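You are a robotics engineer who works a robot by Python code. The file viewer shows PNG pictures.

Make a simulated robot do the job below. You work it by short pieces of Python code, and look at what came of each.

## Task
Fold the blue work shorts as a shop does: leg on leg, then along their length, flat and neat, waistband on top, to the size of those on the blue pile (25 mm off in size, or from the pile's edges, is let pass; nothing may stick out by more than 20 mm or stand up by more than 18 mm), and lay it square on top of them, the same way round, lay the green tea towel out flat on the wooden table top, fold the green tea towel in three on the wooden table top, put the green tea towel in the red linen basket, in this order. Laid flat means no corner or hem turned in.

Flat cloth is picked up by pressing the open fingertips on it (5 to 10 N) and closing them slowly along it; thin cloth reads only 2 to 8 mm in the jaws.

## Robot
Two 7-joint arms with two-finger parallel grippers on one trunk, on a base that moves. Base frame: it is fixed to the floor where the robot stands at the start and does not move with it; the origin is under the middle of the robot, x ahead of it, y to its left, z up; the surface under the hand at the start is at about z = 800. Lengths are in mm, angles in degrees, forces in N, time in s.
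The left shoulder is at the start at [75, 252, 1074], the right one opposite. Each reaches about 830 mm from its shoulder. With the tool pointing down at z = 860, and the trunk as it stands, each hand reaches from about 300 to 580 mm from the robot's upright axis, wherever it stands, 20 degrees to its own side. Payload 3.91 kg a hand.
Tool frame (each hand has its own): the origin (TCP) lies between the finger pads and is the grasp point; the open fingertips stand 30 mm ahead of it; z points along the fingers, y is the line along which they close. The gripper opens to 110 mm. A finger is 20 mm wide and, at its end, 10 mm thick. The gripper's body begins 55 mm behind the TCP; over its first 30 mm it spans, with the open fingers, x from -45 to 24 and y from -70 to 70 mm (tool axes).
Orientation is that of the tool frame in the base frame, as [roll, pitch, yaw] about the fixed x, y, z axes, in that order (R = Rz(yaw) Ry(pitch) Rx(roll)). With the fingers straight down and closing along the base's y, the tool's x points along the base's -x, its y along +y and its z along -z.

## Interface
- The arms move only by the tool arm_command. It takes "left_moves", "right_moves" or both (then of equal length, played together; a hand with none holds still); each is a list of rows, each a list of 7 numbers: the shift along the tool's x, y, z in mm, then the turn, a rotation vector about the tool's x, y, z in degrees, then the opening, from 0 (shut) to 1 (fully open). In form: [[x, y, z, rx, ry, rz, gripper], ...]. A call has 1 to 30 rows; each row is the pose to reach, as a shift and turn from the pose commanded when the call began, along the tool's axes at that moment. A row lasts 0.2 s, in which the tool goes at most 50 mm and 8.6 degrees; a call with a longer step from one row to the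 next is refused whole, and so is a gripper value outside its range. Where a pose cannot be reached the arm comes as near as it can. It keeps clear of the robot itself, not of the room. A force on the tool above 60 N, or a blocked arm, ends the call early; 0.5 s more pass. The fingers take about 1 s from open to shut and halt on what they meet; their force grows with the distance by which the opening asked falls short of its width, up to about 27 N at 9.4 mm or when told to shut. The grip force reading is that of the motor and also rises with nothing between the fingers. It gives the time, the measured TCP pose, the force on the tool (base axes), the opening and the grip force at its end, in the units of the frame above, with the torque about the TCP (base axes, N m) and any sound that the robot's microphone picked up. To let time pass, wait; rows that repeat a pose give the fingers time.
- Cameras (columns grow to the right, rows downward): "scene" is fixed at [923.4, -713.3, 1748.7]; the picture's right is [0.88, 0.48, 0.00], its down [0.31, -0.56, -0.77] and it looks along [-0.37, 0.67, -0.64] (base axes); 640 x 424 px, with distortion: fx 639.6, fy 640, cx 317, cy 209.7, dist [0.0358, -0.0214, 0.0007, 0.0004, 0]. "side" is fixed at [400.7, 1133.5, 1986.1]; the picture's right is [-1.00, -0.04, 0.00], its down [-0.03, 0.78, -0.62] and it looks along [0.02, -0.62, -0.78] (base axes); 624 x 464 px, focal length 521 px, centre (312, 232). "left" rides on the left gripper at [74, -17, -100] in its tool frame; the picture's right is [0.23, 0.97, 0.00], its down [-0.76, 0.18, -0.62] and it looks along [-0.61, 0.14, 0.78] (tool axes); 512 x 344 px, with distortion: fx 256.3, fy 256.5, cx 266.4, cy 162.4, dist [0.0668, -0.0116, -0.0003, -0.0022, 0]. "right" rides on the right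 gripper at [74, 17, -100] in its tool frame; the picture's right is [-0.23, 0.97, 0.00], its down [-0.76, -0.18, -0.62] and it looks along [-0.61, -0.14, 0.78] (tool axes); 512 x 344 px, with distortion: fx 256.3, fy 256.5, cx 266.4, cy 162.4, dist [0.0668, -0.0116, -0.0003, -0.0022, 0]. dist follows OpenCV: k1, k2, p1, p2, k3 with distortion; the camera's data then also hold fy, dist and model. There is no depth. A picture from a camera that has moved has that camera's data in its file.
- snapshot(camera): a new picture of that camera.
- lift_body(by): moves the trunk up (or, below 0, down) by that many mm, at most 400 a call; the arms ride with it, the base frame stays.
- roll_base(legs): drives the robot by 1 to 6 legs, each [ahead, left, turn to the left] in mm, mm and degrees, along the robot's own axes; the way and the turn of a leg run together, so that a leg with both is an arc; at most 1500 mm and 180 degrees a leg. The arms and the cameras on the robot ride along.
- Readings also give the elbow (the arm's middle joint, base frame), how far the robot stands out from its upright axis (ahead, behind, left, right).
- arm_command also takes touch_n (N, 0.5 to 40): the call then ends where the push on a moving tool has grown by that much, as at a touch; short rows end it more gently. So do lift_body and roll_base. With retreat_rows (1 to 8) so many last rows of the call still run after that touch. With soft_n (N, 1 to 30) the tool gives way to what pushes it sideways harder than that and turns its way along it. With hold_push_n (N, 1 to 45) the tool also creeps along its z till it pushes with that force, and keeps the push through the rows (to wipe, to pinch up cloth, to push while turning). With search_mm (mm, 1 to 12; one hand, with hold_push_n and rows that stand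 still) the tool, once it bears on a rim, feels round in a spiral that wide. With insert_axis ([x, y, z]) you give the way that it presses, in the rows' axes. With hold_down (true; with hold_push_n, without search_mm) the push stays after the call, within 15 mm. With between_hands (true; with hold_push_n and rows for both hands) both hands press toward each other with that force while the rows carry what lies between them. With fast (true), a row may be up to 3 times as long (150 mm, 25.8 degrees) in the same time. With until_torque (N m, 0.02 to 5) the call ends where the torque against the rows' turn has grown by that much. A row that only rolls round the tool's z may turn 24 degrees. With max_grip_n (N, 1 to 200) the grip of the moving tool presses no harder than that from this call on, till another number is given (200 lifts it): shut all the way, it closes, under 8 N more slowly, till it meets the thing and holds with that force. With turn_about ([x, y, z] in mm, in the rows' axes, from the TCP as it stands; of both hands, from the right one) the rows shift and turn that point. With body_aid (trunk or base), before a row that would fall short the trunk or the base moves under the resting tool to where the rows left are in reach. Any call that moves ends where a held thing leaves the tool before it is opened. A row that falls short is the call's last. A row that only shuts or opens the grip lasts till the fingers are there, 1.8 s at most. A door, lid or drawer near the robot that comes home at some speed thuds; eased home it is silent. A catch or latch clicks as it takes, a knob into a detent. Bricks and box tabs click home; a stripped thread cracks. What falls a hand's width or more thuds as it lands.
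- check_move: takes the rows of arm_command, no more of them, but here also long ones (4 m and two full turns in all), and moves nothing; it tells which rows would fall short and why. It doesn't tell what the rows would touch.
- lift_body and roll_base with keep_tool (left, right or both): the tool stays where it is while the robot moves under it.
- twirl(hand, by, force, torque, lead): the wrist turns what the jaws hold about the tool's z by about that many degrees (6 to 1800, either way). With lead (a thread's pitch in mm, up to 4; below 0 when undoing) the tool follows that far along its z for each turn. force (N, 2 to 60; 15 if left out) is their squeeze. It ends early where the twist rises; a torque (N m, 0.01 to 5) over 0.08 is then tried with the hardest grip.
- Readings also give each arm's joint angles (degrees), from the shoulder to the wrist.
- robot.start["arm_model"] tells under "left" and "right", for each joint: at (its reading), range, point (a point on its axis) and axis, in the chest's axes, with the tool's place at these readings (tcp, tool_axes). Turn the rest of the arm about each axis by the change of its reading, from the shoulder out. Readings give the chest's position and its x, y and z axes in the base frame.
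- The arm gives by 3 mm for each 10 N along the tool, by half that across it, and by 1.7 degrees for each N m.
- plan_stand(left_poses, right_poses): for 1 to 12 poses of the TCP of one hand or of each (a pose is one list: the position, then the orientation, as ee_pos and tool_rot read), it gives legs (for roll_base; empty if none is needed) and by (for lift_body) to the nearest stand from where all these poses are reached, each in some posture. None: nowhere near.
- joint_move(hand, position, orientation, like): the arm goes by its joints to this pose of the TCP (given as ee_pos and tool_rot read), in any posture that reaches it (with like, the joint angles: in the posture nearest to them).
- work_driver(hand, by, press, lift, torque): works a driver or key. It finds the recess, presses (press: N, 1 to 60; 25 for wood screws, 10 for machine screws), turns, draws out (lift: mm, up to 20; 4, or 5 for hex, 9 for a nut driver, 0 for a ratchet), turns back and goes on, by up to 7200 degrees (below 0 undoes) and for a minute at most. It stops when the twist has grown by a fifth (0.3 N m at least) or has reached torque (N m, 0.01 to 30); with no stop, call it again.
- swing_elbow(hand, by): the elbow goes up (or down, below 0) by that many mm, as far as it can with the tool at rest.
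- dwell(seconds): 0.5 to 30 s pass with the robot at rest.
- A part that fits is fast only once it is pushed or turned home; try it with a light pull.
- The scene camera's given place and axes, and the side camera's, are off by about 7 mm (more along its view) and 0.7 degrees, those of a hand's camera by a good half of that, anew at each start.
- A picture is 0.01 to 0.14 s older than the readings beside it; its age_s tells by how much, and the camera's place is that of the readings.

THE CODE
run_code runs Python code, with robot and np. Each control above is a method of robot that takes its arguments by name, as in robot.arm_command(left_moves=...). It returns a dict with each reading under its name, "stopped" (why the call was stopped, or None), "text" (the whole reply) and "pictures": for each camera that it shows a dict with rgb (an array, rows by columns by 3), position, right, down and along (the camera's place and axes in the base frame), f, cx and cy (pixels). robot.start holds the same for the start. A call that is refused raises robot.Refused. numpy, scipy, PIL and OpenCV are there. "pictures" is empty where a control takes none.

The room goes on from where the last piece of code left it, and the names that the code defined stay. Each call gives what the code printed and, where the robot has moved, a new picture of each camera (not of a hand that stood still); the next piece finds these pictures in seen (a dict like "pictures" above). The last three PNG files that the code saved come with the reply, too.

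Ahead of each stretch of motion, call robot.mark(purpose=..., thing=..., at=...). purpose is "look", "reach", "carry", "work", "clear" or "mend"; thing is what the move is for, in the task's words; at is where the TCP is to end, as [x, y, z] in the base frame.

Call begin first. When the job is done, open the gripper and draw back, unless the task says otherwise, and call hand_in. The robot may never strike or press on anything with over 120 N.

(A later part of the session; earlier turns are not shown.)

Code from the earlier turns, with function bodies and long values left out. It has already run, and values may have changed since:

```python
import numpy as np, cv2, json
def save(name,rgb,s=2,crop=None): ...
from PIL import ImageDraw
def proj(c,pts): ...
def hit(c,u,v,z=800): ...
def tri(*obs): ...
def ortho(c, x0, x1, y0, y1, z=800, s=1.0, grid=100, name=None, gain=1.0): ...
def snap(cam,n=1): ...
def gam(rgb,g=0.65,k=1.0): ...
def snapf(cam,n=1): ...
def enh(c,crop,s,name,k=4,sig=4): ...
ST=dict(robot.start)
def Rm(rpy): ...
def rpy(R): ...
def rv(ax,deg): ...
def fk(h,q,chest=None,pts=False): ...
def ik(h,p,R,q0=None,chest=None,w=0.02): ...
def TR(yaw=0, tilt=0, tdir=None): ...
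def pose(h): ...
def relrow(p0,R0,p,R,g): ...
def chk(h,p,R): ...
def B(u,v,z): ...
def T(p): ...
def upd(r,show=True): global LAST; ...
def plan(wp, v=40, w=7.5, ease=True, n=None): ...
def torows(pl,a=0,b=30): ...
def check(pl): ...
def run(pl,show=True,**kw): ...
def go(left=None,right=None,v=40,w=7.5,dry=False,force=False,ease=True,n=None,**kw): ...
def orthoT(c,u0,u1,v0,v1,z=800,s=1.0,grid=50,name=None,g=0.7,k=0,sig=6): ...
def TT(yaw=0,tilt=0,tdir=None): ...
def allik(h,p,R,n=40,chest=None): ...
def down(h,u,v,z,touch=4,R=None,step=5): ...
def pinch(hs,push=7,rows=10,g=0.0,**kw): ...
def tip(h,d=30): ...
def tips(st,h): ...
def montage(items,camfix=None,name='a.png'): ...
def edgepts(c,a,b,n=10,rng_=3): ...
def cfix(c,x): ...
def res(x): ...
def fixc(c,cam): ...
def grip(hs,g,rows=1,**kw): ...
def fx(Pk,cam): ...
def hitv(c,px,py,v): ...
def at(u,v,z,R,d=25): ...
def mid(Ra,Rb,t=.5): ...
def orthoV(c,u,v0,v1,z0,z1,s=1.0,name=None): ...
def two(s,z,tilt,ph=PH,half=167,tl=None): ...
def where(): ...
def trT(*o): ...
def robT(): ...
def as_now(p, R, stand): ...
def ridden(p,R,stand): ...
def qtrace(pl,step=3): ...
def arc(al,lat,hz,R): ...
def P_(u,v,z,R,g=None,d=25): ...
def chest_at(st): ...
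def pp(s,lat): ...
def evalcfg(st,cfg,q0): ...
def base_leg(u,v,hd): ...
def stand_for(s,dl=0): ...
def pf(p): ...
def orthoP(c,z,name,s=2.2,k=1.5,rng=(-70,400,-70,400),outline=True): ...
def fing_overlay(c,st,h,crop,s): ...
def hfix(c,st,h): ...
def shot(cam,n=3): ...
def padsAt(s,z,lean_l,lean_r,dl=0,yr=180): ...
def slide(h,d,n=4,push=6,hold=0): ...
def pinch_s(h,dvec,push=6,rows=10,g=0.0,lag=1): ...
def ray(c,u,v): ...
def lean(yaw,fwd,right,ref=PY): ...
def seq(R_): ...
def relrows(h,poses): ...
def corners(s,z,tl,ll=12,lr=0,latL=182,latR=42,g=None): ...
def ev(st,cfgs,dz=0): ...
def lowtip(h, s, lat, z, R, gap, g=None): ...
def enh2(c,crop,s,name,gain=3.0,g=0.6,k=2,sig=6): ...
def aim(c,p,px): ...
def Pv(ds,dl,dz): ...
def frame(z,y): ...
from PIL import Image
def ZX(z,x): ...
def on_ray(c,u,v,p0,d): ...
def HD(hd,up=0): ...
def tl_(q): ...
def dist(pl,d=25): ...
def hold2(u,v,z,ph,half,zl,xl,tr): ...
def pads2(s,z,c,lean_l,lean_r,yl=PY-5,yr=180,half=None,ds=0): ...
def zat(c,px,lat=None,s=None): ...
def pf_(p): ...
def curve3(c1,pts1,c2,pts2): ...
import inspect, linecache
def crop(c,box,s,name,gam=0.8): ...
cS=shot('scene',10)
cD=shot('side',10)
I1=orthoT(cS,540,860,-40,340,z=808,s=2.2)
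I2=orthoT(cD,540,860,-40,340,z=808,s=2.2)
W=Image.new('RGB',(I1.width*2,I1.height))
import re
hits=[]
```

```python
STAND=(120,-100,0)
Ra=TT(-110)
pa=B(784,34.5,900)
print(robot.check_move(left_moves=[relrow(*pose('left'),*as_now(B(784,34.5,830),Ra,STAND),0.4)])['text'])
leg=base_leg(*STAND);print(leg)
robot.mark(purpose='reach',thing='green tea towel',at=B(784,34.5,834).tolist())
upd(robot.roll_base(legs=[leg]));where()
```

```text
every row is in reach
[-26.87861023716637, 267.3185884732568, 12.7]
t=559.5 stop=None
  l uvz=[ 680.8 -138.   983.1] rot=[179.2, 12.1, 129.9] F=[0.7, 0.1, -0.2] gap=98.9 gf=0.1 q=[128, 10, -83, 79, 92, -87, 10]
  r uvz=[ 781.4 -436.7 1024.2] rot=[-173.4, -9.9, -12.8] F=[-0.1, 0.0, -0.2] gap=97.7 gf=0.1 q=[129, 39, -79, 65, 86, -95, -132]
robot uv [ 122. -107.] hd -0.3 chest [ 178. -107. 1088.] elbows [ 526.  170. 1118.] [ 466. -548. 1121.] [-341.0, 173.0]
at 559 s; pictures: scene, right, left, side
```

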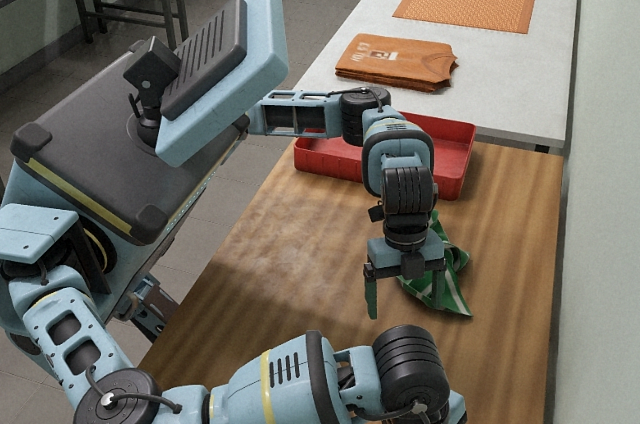

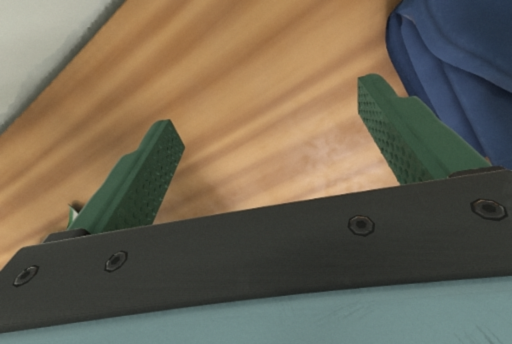

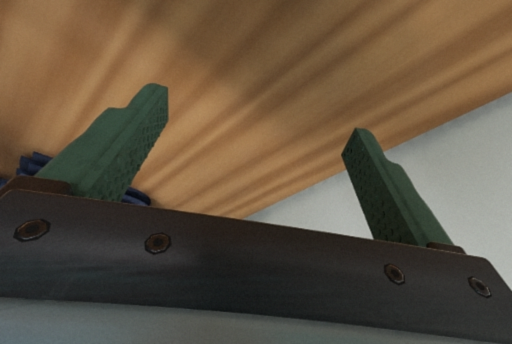

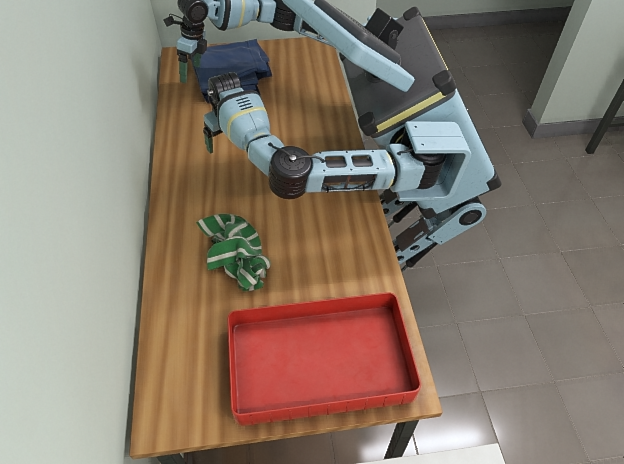

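```python
Ra=TT(-110)
Lw=[(B(770,15,930),mid(pose('left')[1],Ra,.85),0.45),(B(784,34.5,888),Ra,0.40)]
pl=go(left=Lw,dry=True);qtrace(pl,100)
robot.mark(purpose='reach',thing='green tea towel',at=B(784,34.5,834).tolist())
go(left=Lw,v=35)
Lc=shot('left',4);cS=shot('scene',3);cD=shot('side',3)
crop(Lc,(100,0,440,230),3.4,'a.png')
orthoT(Lc,690,850,-50,130,z=809,s=5,grid=20,name='b.png')
print(T(tip('left')))
```

```text
rows 9 CHECK: every row is in reach
l 0 [128.  11. -83.  78.  92. -88.   6.] 0.0 0.0 elb [ 526.  175. 1117.]
l 8 [121.  15. -89.  54.  89. -91. -72.] 0.0 0.0 elb [ 525.  202. 1075.]
t=561.8 stop=None
  l uvz=[783.4  35.1 888.1] rot=[-179.8, 0.1, 79.6] F=[0.3, -0.4, 0.3] gap=45.6 gf=0.1 q=[120, 15, -88, 53, 88, -91, -72]
  r uvz=[ 781.1 -436.1 1024.5] rot=[-173.4, -10.0, -12.7] F=[-0.1, 0.3, -0.1] gap=97.7 gf=0.1 q=[129, 39, -79, 65, 86, -95, -132]
   left joints allow a turn about the tool's z of: [100.0, -240.0]
[783.29856362  35.09160374 858.10022846]
at 562 s; pictures: scene, left, side, a.png, b.png
```

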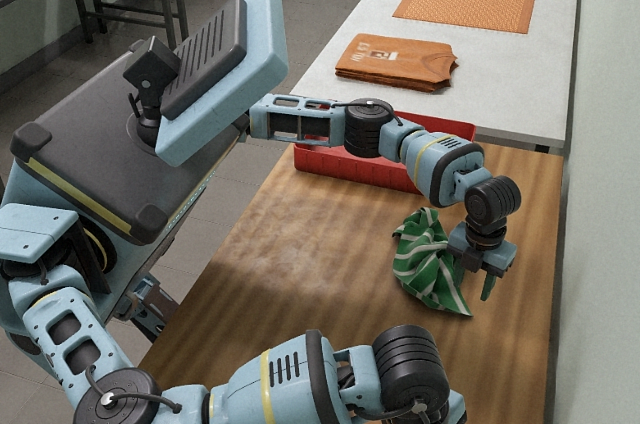

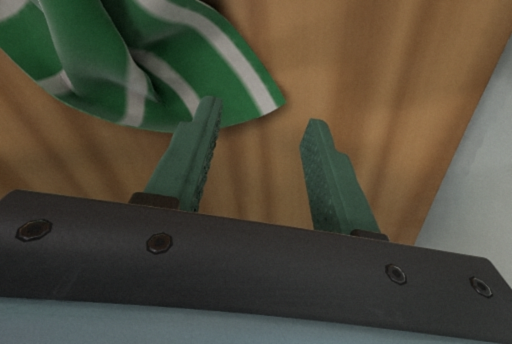

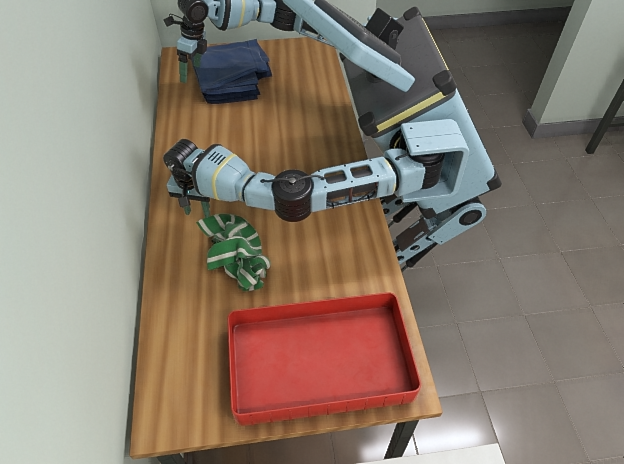

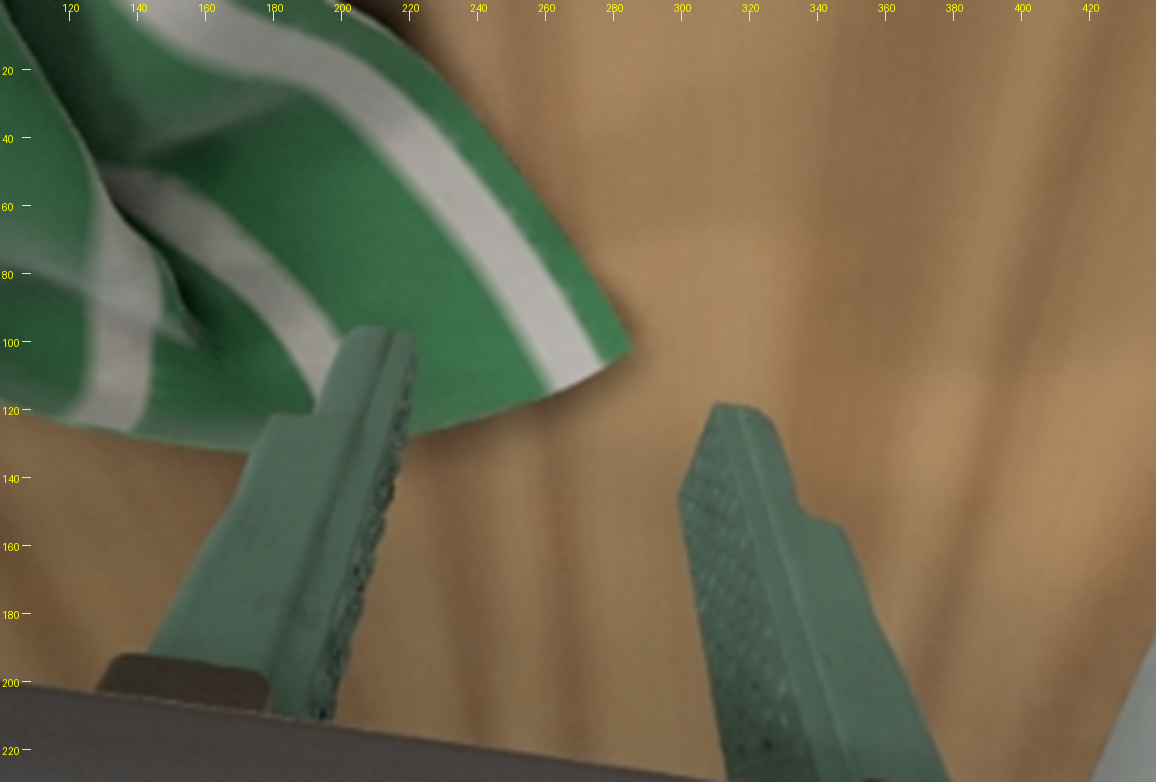

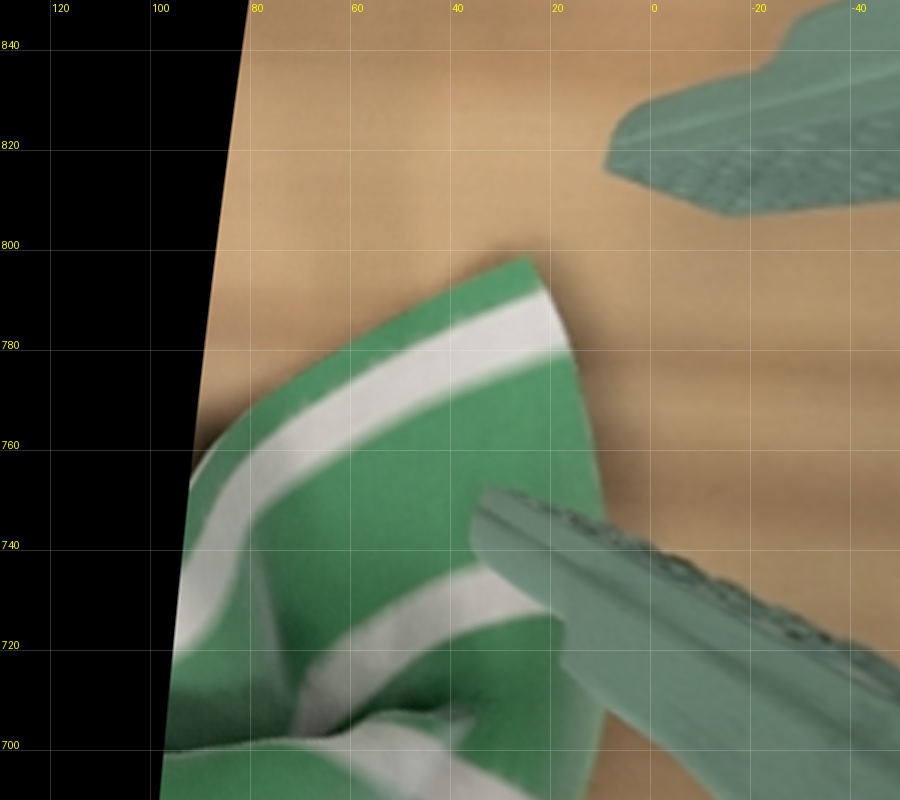

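```python
robot.mark(purpose='reach',thing='green tea towel',at=B(786,31.5,834).tolist())
go(left=[(B(786,31.5,846),Ra,None)],v=25)
down('left',786,31.5,826,touch=4,step=4)
Lc=shot('left',3);crop(Lc,(130,20,400,220),4,'a.png')
```

```text
t=562.9 stop=None
  l uvz=[786.1  31.6 845.9] rot=[179.8, -0.1, 79.7] F=[0.3, -0.3, 0.0] gap=45.6 gf=0.0 q=[116, 14, -88, 52, 86, -88, -72]
  r uvz=[ 781.1 -436.1 1024.4] rot=[-173.4, -9.9, -12.7] F=[0.0, 0.4, 0.2] gap=97.7 gf=0.1 q=[129, 39, -79, 65, 86, -95, -132]
   left joints allow a turn about the tool's z of: [100.0, -240.0]
t=564.6 stop=stopped in row 5 (left hand): the force on the tool changed by as much as was asked; the commanded pose now lies on the row's line, as far along as the tool got
  l uvz=[786.5  31.4 831.8] rot=[179.8, -0.1, 79.7] F=[0.0, -0.2, 1.0] gap=45.6 gf=0.0 q=[116, 14, -90, 51, 87, -85, -72]
  r uvz=[ 780.9 -436.3 1024.4] rot=[-173.4, -9.9, -12.7] F=[-0.1, 0.1, 0.5] gap=97.7 gf=0.0 q=[129, 39, -79, 65, 86, -95, -132]
   left joints allow a turn about the tool's z of: [100.0, -240.0] | stopped in row 5 (left hand): the force on the tool changed by as much as was asked; the commanded pose now lies on the row's line, as far along as the tool got
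at 565 s; pictures: scene, left, side, a.png
```

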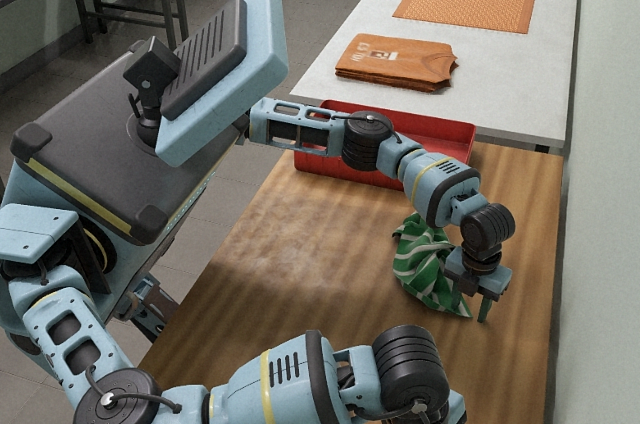

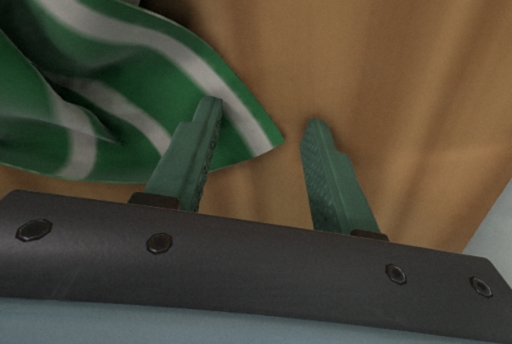

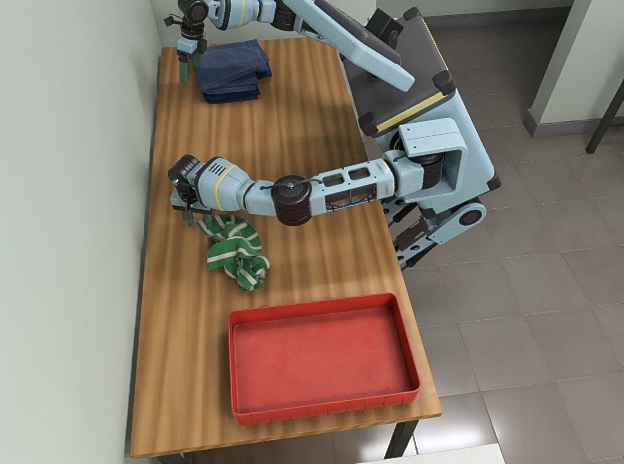

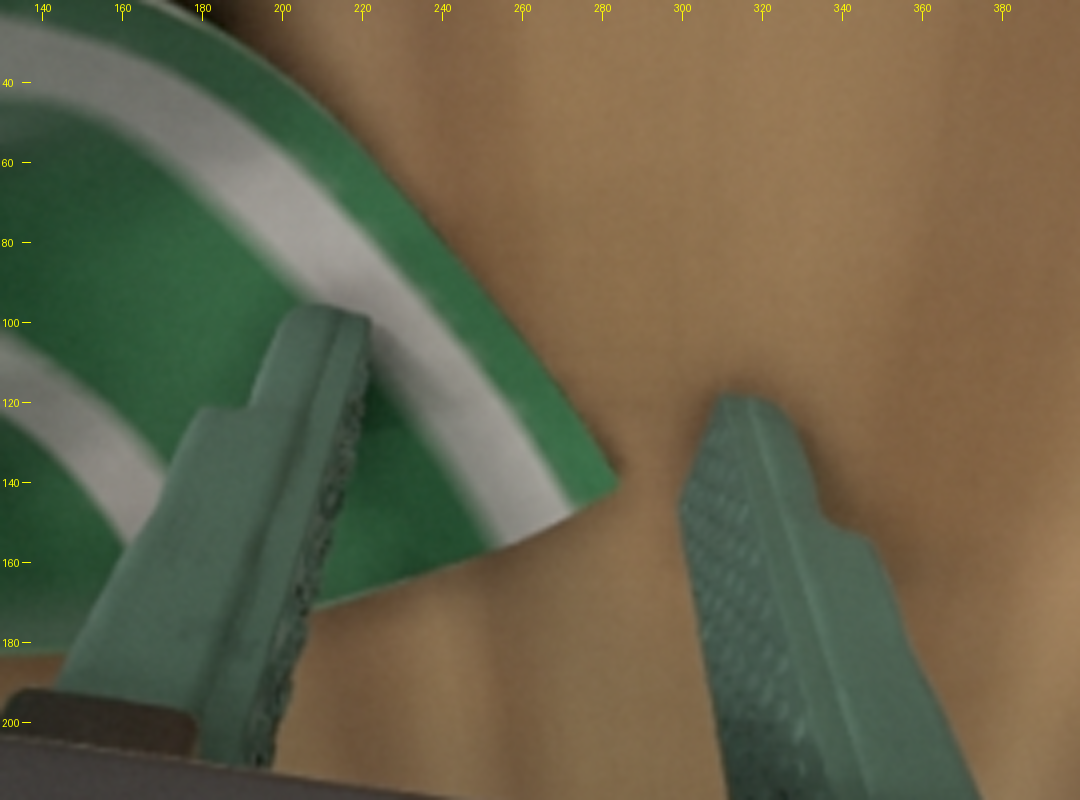

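```python
robot.mark(purpose='work',thing='green tea towel',at=pose('left')[0].tolist())
pinch('left',push=6,rows=8)
Lc=shot('left',3);crop(Lc,(130,20,400,220),4,'a.png');cS=shot('scene',3);crop(cS,(420,250,510,335),9,'b.png')
```

```text
t=567.5 stop=None
  l uvz=[786.1  31.2 831.5] rot=[180.0, -0.3, 79.6] F=[0.0, 0.3, 5.7] gap=1.9 gf=27.2 q=[116, 14, -90, 50, 87, -86, -73]
  r uvz=[ 780.7 -436.3 1024.6] rot=[-173.3, -10.0, -12.7] F=[-0.2, 0.1, 0.6] gap=97.7 gf=0.2 q=[129, 39, -79, 65, 86, -95, -132]
   left joints allow a turn about the tool's z of: [100.0, -240.0]
at 568 s; pictures: scene, left, side, a.png, b.png
```

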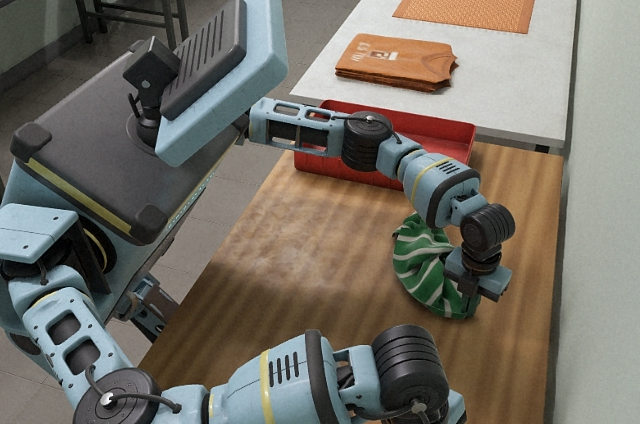

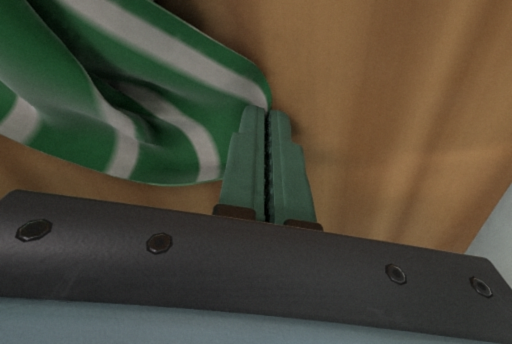

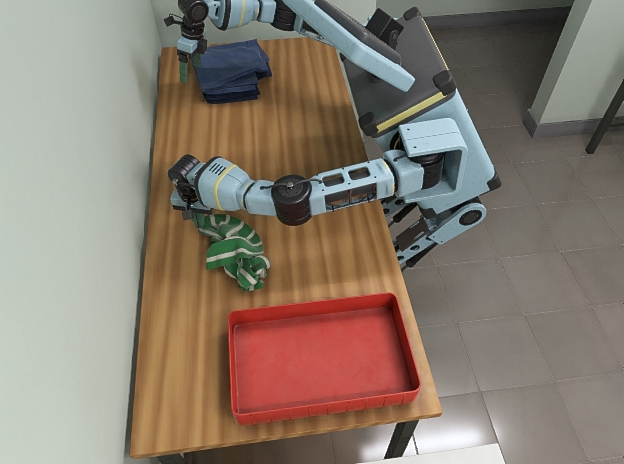

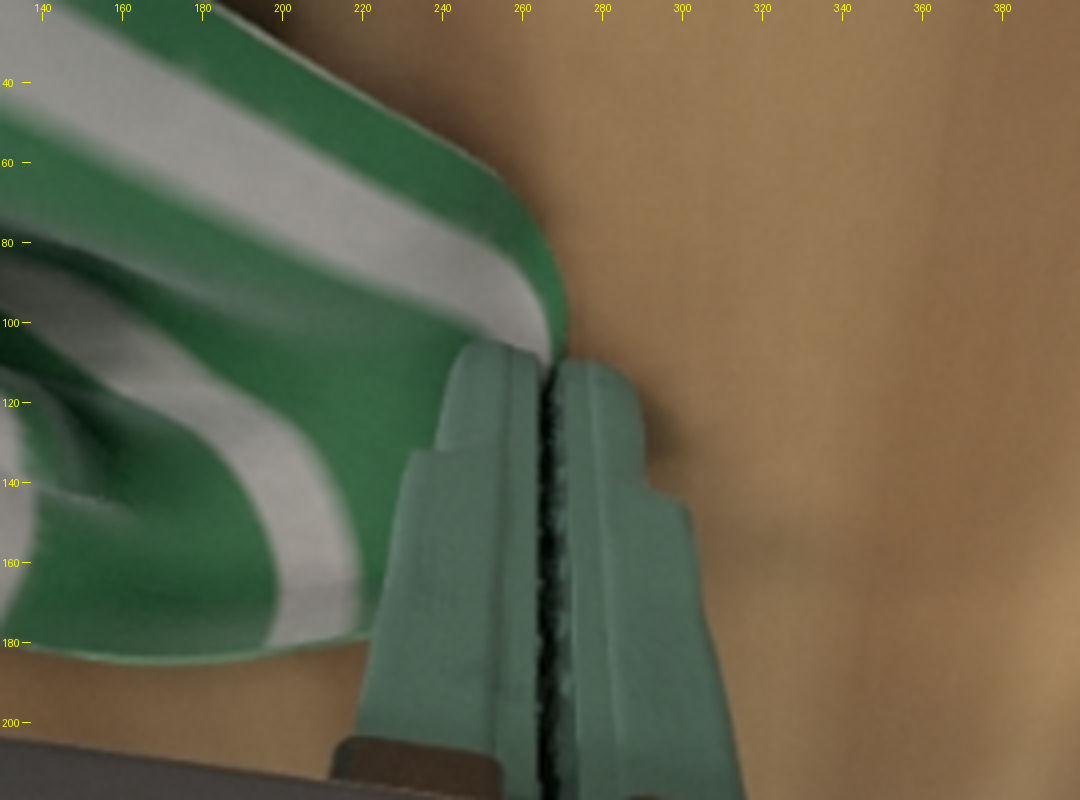

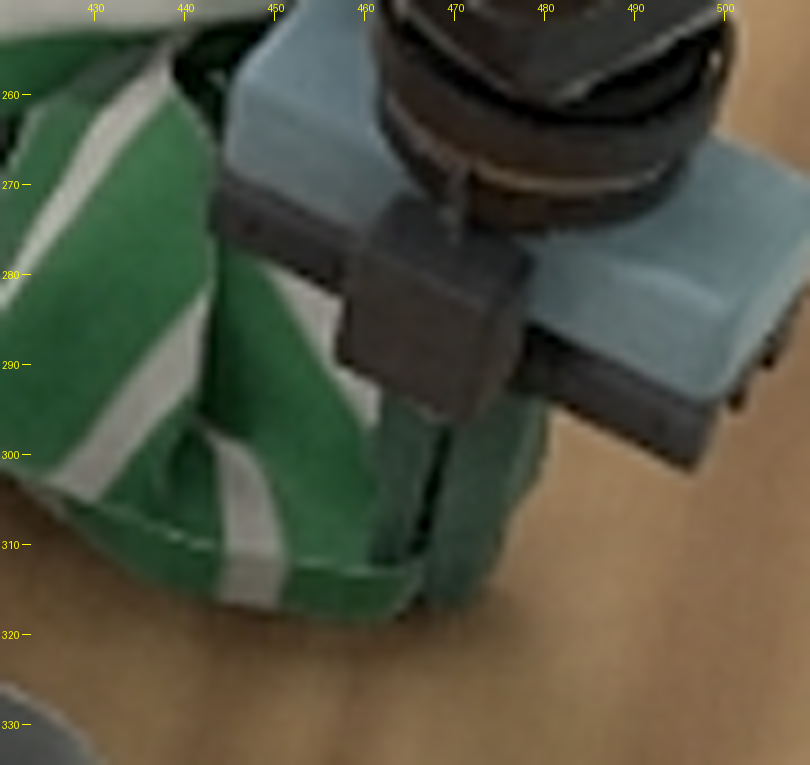

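```python
for (u,v,z,R,nm) in [(640,-40,1420,TT(-65,70,-65),'a'),(620,-30,1450,TT(-60,80,-60),'b'),(620,-30,1520,TT(-55,90,-55),'c'),(620,0,1420,TT(-80,65,-80),'d'),(600,0,1420,TT(-75,70,-75),'e')]:
    R1=mid(Ra,R,.3)
    Lw=[P_(765,35,930,mid(Ra,R,.08)),P_(700,25,1150,mid(Ra,R,.45)),P_(u,v,z,R)]
    print(nm);pl=go(left=Lw,dry=True);qtrace(pl,8)
Rg=TT(45,70,45)
Rw=[P_(740,-400,1030,mid(pose('right')[1],Rg,.15)),P_(630,-320,1070,mid(pose('right')[1],Rg,.6)),P_(530,-220,1090,Rg,0.6)]
pl=go(right=Rw,dry=True);qtrace(pl,4)
```

```text
a
rows 18 CHECK: every row is in reach
l 0 [117.  14. -90.  52.  87. -86. -72.] 0.0 0.0 elb [ 524.  198. 1052.]
l 8 [134.  32. -70.  74. 109. -95. -45.] 0.0 0.0 elb [ 483.  296. 1154.]
l 16 [151.  31. -57.  73. 115. -73.  -4.] 0.0 0.0 elb [ 446.  293. 1241.]
l 17 [152.  30. -57.  73. 114. -72.  -2.] 0.0 0.0 elb [ 444.  290. 1246.]
b
rows 18 CHECK: every row is in reach
l 0 [117.  15. -90.  52.  87. -86. -72.] 0.0 0.0 elb [ 524.  198. 1053.]
l 8 [133.  35. -68.  78. 110. -90. -42.] 0.0 0.0 elb [ 475.  313. 1148.]
l 16 [151.  36. -55.  83. 110. -63.   6.] 0.0 0.0 elb [ 433.  319. 1234.]
l 17 [152.  35. -56.  83. 109. -62.   8.] 0.0 0.0 elb [ 431.  317. 1239.]
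c
rows 20 CHECK: every row is in reach
l 0 [117.  15. -90.  52.  87. -86. -72.] 0.0 0.0 elb [ 524.  199. 1052.]
l 8 [131.  38. -67.  82. 110. -86. -41.] 0.0 0.0 elb [ 470.  325. 1136.]
l 16 [150.  37. -55.  83. 109. -62.   0.] 0.0 0.0 elb [ 434.  324. 1226.]
l 19 [157.  32. -56.  78. 102. -55.  13.] 0.0 0.0 elb [ 424.  302. 1263.]
d
rows 18 CHECK: every row is in reach
l 0 [117.  14. -90.  52.  87. -87. -72.] 0.0 0.0 elb [ 524.  197. 1053.]
l 8 [ 135.   28.  -71.   68.  111. -100.  -51.] 0.0 0.0 elb [ 491.  277. 1159.]
l 16 [152.  29. -55.  60. 127. -89. -21.] 0.0 0.0 elb [ 447.  284. 1248.]
l 17 [153.  29. -54.  59. 127. -88. -19.] 0.0 0.0 elb [ 444.  282. 1252.]
e
rows 18 CHECK: every row is in reach
l 0 [117.  14. -90.  52.  87. -87. -72.] 0.0 0.0 elb [ 524.  198. 1053.]
l 8 [134.  30. -70.  70. 111. -98. -49.] 0.0 0.0 elb [ 487.  286. 1156.]
l 16 [150.  35. -53.  74. 125. -79. -12.] 0.0 0.0 elb [ 438.  317. 1229.]
l 17 [151.  35. -53.  74. 125. -78. -10.] 0.0 0.0 elb [ 436.  316. 1233.]
rows 19 CHECK: right hand would fall short: row 17, 18, 19 (row 17: joint 4 at its end (1 is at the shoulder); short by 10.0 mm and 3.0 degrees; the last pose is in reach with the trunk moved by 150.0 mm; with body_aid the robot looks for a place from which the rows are in reach)
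r 0 [ 129.   40.  -79.   67.   87.  -96. -130.] 0.0 0.0 elb [ 463. -551. 1122.]
r 4 [128.  48. -72.  82. 101. -94. -97.] 0.0 0.0 elb [ 432. -589. 1115.]
r 8 [124.  59. -67. 101. 111. -80. -66.] 0.0 0.0 elb [ 385. -632. 1098.]
r 12 [121.  70. -65. 123. 109. -57. -30.] 0.0 0.0 elb [ 330. -664. 1089.]
r 16 [114.  69. -56. 141.  83. -49.  24.] 15.2 4.0 elb [ 335. -662. 1076.]
r 18 [ 89.  45. -22. 141.  76. -79.  30.] 32.5 8.5 elb [ 415. -586.  972.]
at 568 s; pictures: scene, side
```

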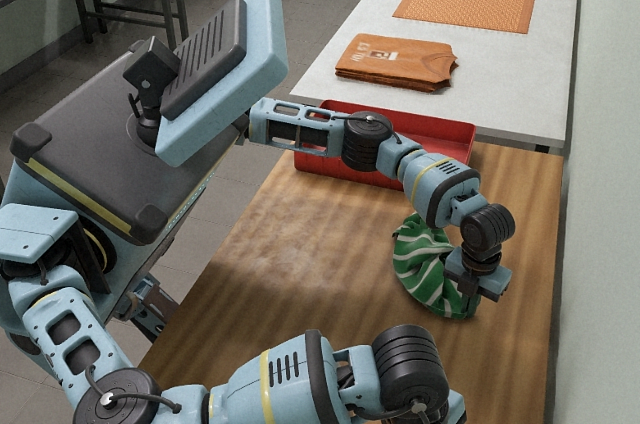

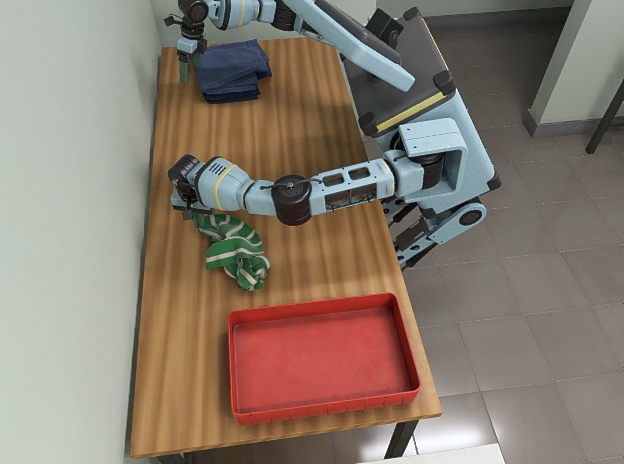

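```python
R=TT(-60,75,-60)
Lw=[P_(772,38,930,mid(Ra,R,.08)),P_(735,35,1150,mid(Ra,R,.45)),P_(715,0,1440,R)]
Rg=TT(55,70,55);R0=pose('right')[1]
Rw=[P_(760,-400,1020,mid(R0,Rg,.15)),P_(700,-320,1050,mid(R0,Rg,.55)),P_(620,-200,1070,Rg,0.6)]
pl=go(left=Lw,right=Rw,v=30,w=6,dry=True);qtrace(pl,6)
for z in (900,1000,1100):
  for hd in (30,55,80):
    Rg2=TT(hd,74,hd);print(z,hd,robot.check_move(right_moves=[relrow(*pose('right'),*Rw[1][:2],.6),relrow(*pose('right'),*Rw[2][:2],.6),relrow(*pose('right'),*P_(700,-40,z,Rg2)[:2],.6)])['text'][:150])
```

```text
rows 23 CHECK: every row is in reach
l 0 [117.  14. -90.  52.  87. -86. -72.] 0.0 0.0 elb [ 524.  197. 1051.]
l 6 [128.  24. -79.  64.  98. -94. -61.] 0.0 0.0 elb [ 508.  254. 1119.]
l 12 [136.  31. -67.  67. 110. -93. -45.] 0.0 0.0 elb [ 482.  292. 1164.]
l 18 [145.  31. -58.  63. 115. -80. -24.] 0.0 0.0 elb [ 462.  292. 1213.]
l 22 [152.  27. -57.  57. 112. -71. -13.] 0.0 0.0 elb [ 452.  273. 1248.]
r 0 [ 129.   39.  -79.   65.   87.  -96. -131.] 0.0 0.0 elb [ 465. -548. 1121.]
r 6 [ 127.   43.  -72.   72.  101.  -95. -103.] 0.0 0.0 elb [ 453. -566. 1113.]
r 12 [120.  53. -66.  92. 113. -77. -66.] 0.0 0.0 elb [ 415. -609. 1086.]
r 18 [116.  61. -67. 118. 103. -46. -18.] 0.0 0.0 elb [ 376. -639. 1071.]
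r 22 [113.  60. -66. 132.  73. -38.  26.] 0.0 0.0 elb [ 380. -636. 1061.]
900 30 every row is in reach
900 55 every row is in reach
900 80 every row is in reach
1000 30 every row is in reach
1000 55 every row is in reach
1000 80 every row is in reach
1100 30 every row is in reach
1100 55 every row is in reach
1100 80 every row is in reach
at 568 s; pictures: scene, side
```

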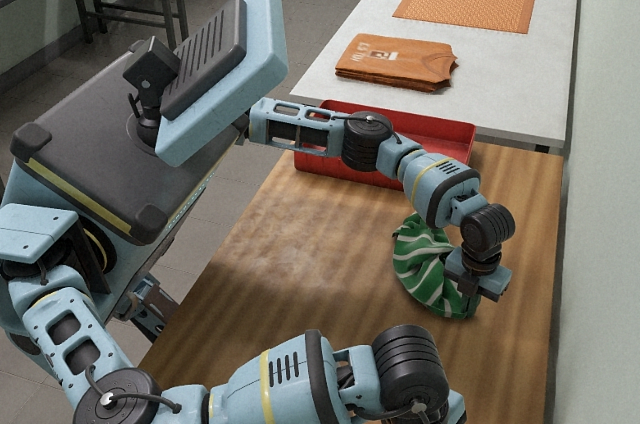

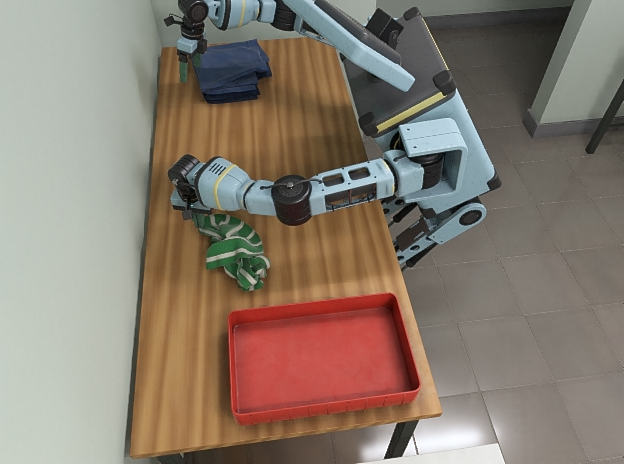

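```python
Lw=[P_(772,45,930,mid(Ra,R,.08)),P_(732,65,1150,mid(Ra,R,.45)),P_(712,40,1440,R)]
Rw=[P_(760,-400,1020,mid(R0,Rg,.15)),P_(700,-310,1050,mid(R0,Rg,.55)),P_(618,-175,1070,Rg,0.6)]
robot.mark(purpose='work',thing='green tea towel',at=Lw[-1][0].tolist())
go(left=Lw,right=Rw,v=28,w=6)
cS=shot('scene',1);cD=shot('side',1);Rr=shot('right',1)
crop(cS,(340,0,560,340),3.2,'a.png');crop(cD,(130,0,290,280),3.6,'b.png');crop(Rr,(60,0,460,230),3,'c.png')
```

```text
t=572.9 stop=None
  l uvz=[ 698.7   63.2 1443. ] rot=[179.0, 75.1, 128.7] F=[-0.4, -0.4, -4.0] gap=1.9 gf=27.5 q=[151, 31, -55, 58, 114, -74, -15]
  r uvz=[ 605.6 -193.6 1078.8] rot=[-179.7, 70.1, -115.0] F=[-0.6, -0.3, -0.5] gap=66.0 gf=0.1 q=[113, 56, -68, 132, 66, -40, 32]
   left joints allow a turn about the tool's z of: [160.0, -200.0] | right joints allow a turn about the tool's z of: [190.0, -260.0]
at 573 s; pictures: scene, right, left, side, a.png, b.png, c.png
```

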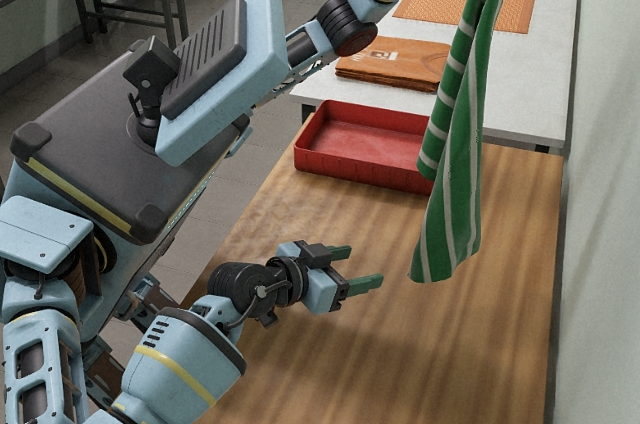

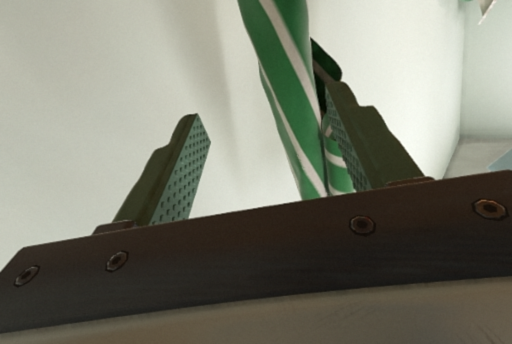

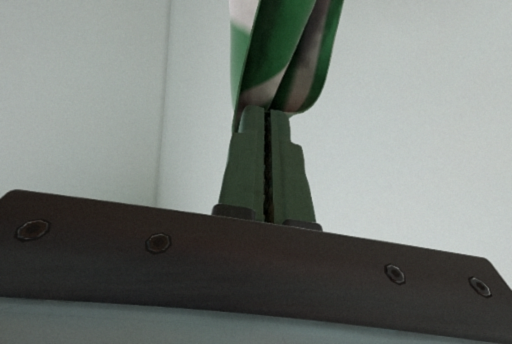

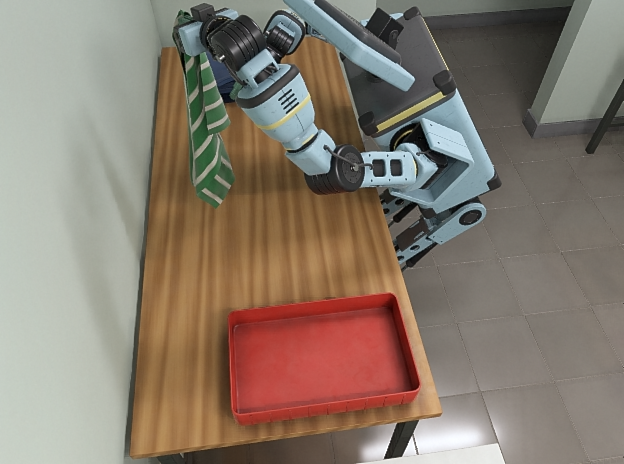

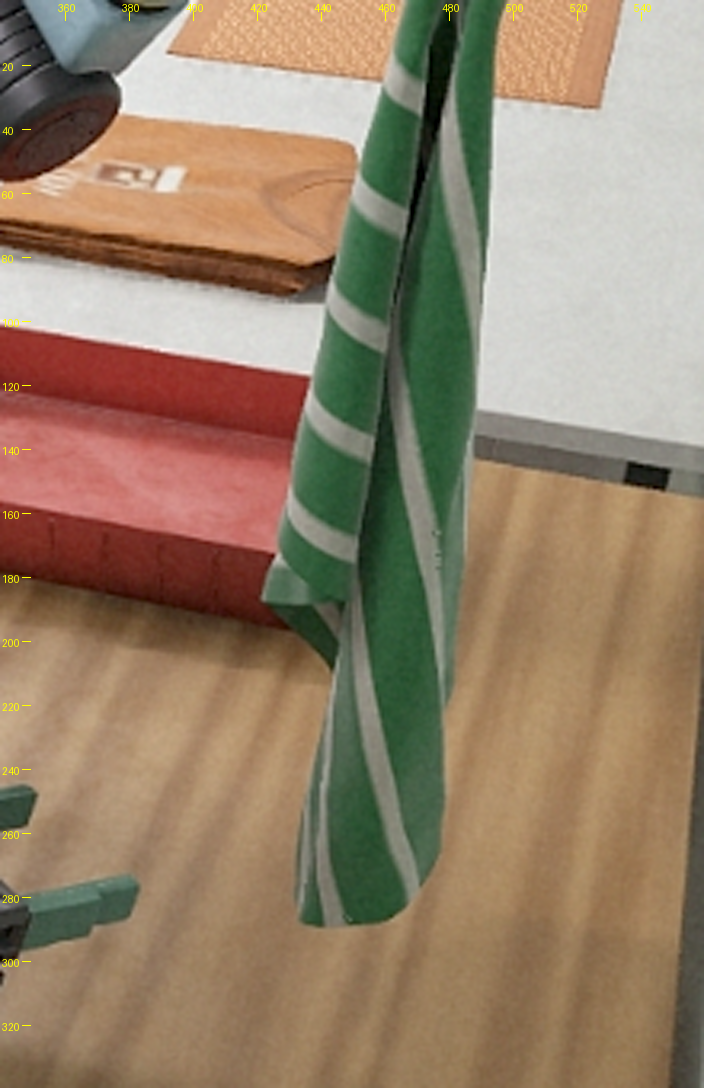

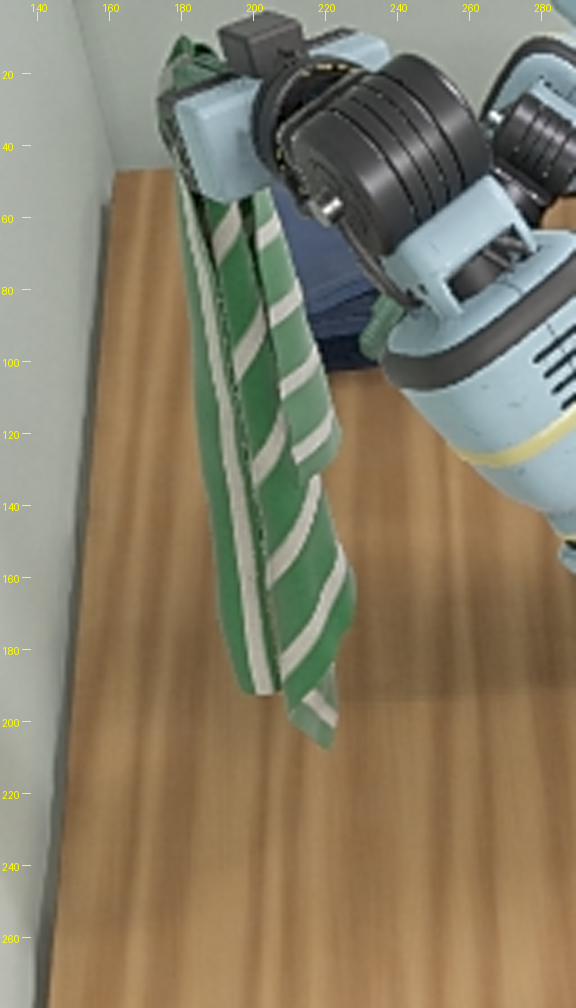

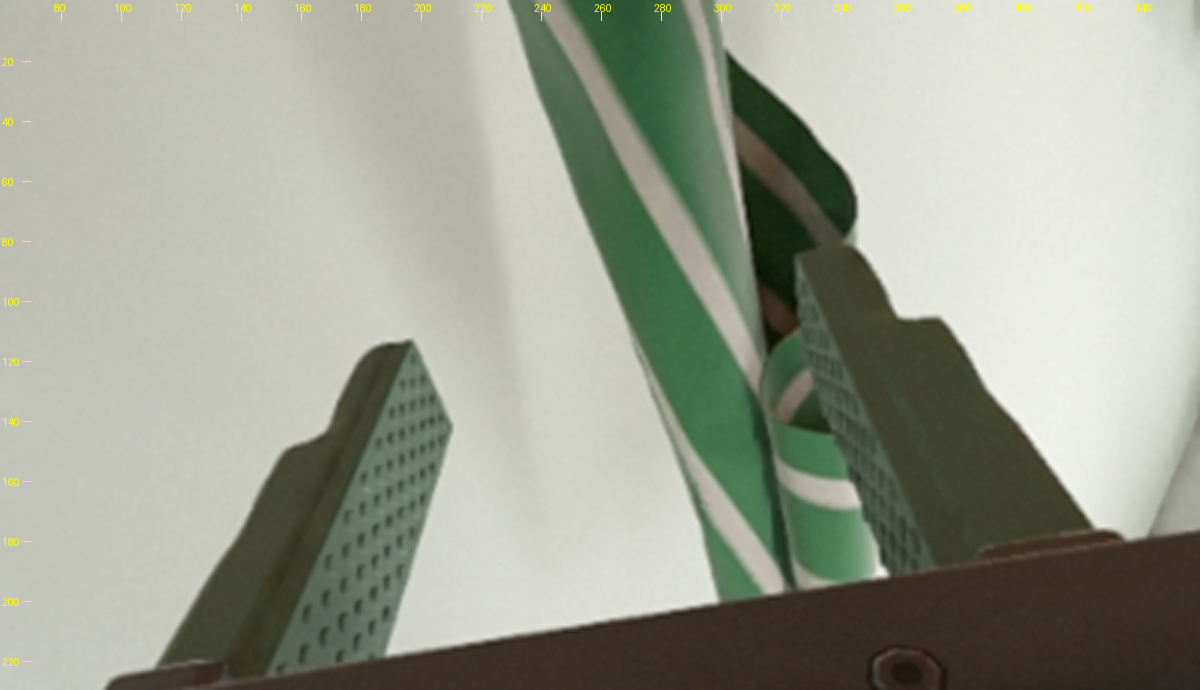

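```python
import time
prev=None
for i in range(4):
    c=robot.snapshot(camera='scene');c=c['pictures']['scene'] if 'pictures' in c else c
    im=np.asarray(c['rgb']).astype(int);m=(im[...,1]>im[...,0]+25)&(im[...,1]>im[...,2]+10);m[:,:395]=False
    ys,xs=np.nonzero(m[150:300]);print(xs.mean().round(1),ys.max()+150,xs.min())
    time.sleep(.4)
cS=shot('scene',2);cD=shot('side',2);Rr=shot('right',2)
crop(cS,(390,90,510,310),5,'a.png');crop(cD,(165,60,255,220),7,'b.png');crop(Rr,(200,0,420,210),5,'c.png')
```

```text
446.0 273 413
446.2 273 413
446.1 273 414
446.0 273 413
at 577 s; pictures: a.png, b.png, c.png
```

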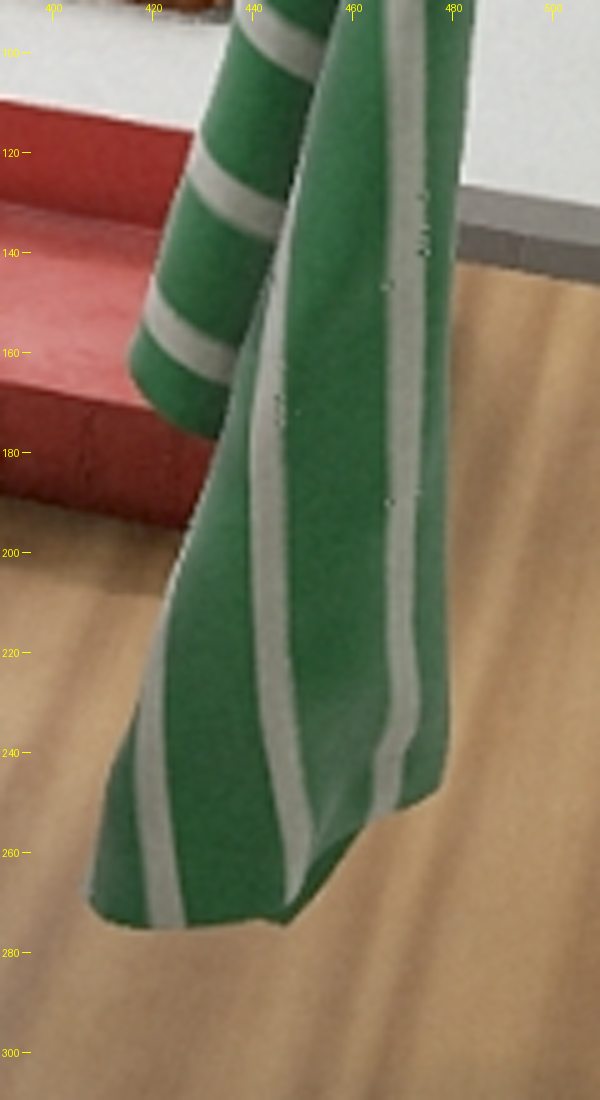

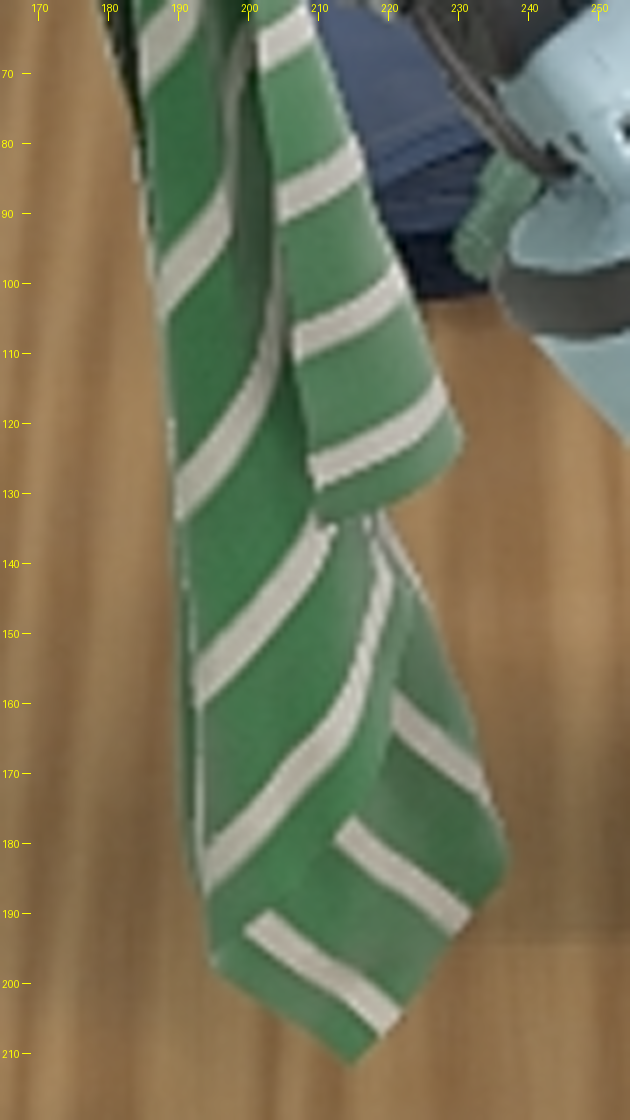

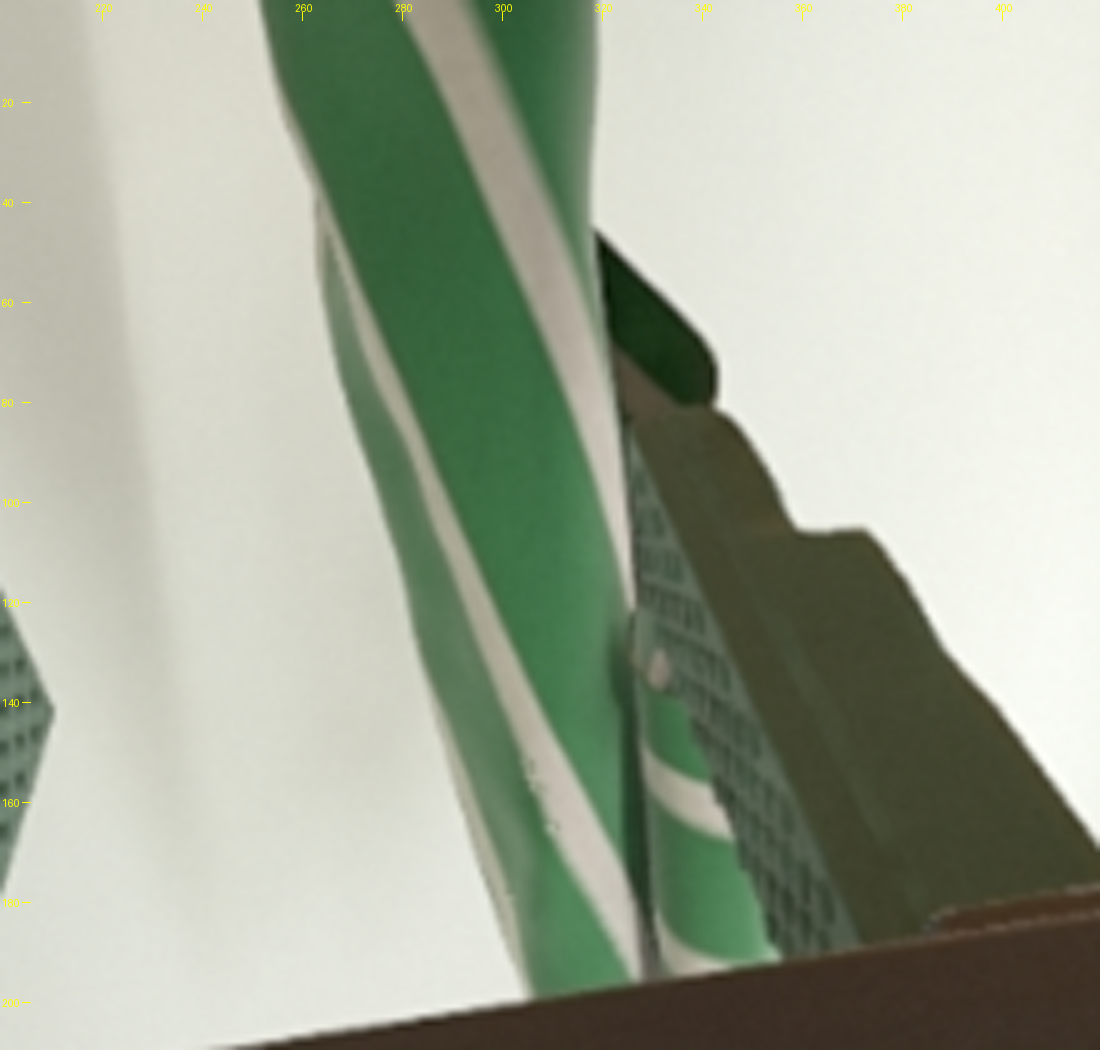

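```python
cS=shot('scene',8);cD=shot('side',8);Rr=shot('right',4);Lc=shot('left',4)
crop(cS,(390,0,520,290),3.8,'a.png',.7);crop(cD,(160,0,255,220),5.2,'b.png',.7);crop(Lc,(180,0,380,200),4,'c.png',.6)
print(T(tip('left')))
print('C',trT((cS,446,274),(cD,214.7,211.7)),'D',trT((cS,477,248),(cD,195,197)),'cone',trT((cS,415.5,161),(cD,230,122)),'low',trT((cS,407,270),(cD,237,183)))
print(on_ray(cS,432,177,tip('left'),350),on_ray(cD,210,134,tip('left'),350))
```

```text
[ 713.24464919   38.07532398 1435.28719108]
C (array([732. ,  56.6, 874.8]), [0.4, 0.4]) D (array([775.7,  64.1, 949.2]), [1.9, 1.9]) cone (array([ 654.5,   13.5, 1147.5]), [0.4, 0.4]) low (array([663.8,  -3.2, 918.6]), [1.1, 1.1])
[array([ 720., -300., 1346.]), array([ 679.,   62., 1088.])] [array([ 666.,  385., 1424.]), array([ 712.,  -18., 1090.])]
at 577 s; pictures: a.png, b.png, c.png
```

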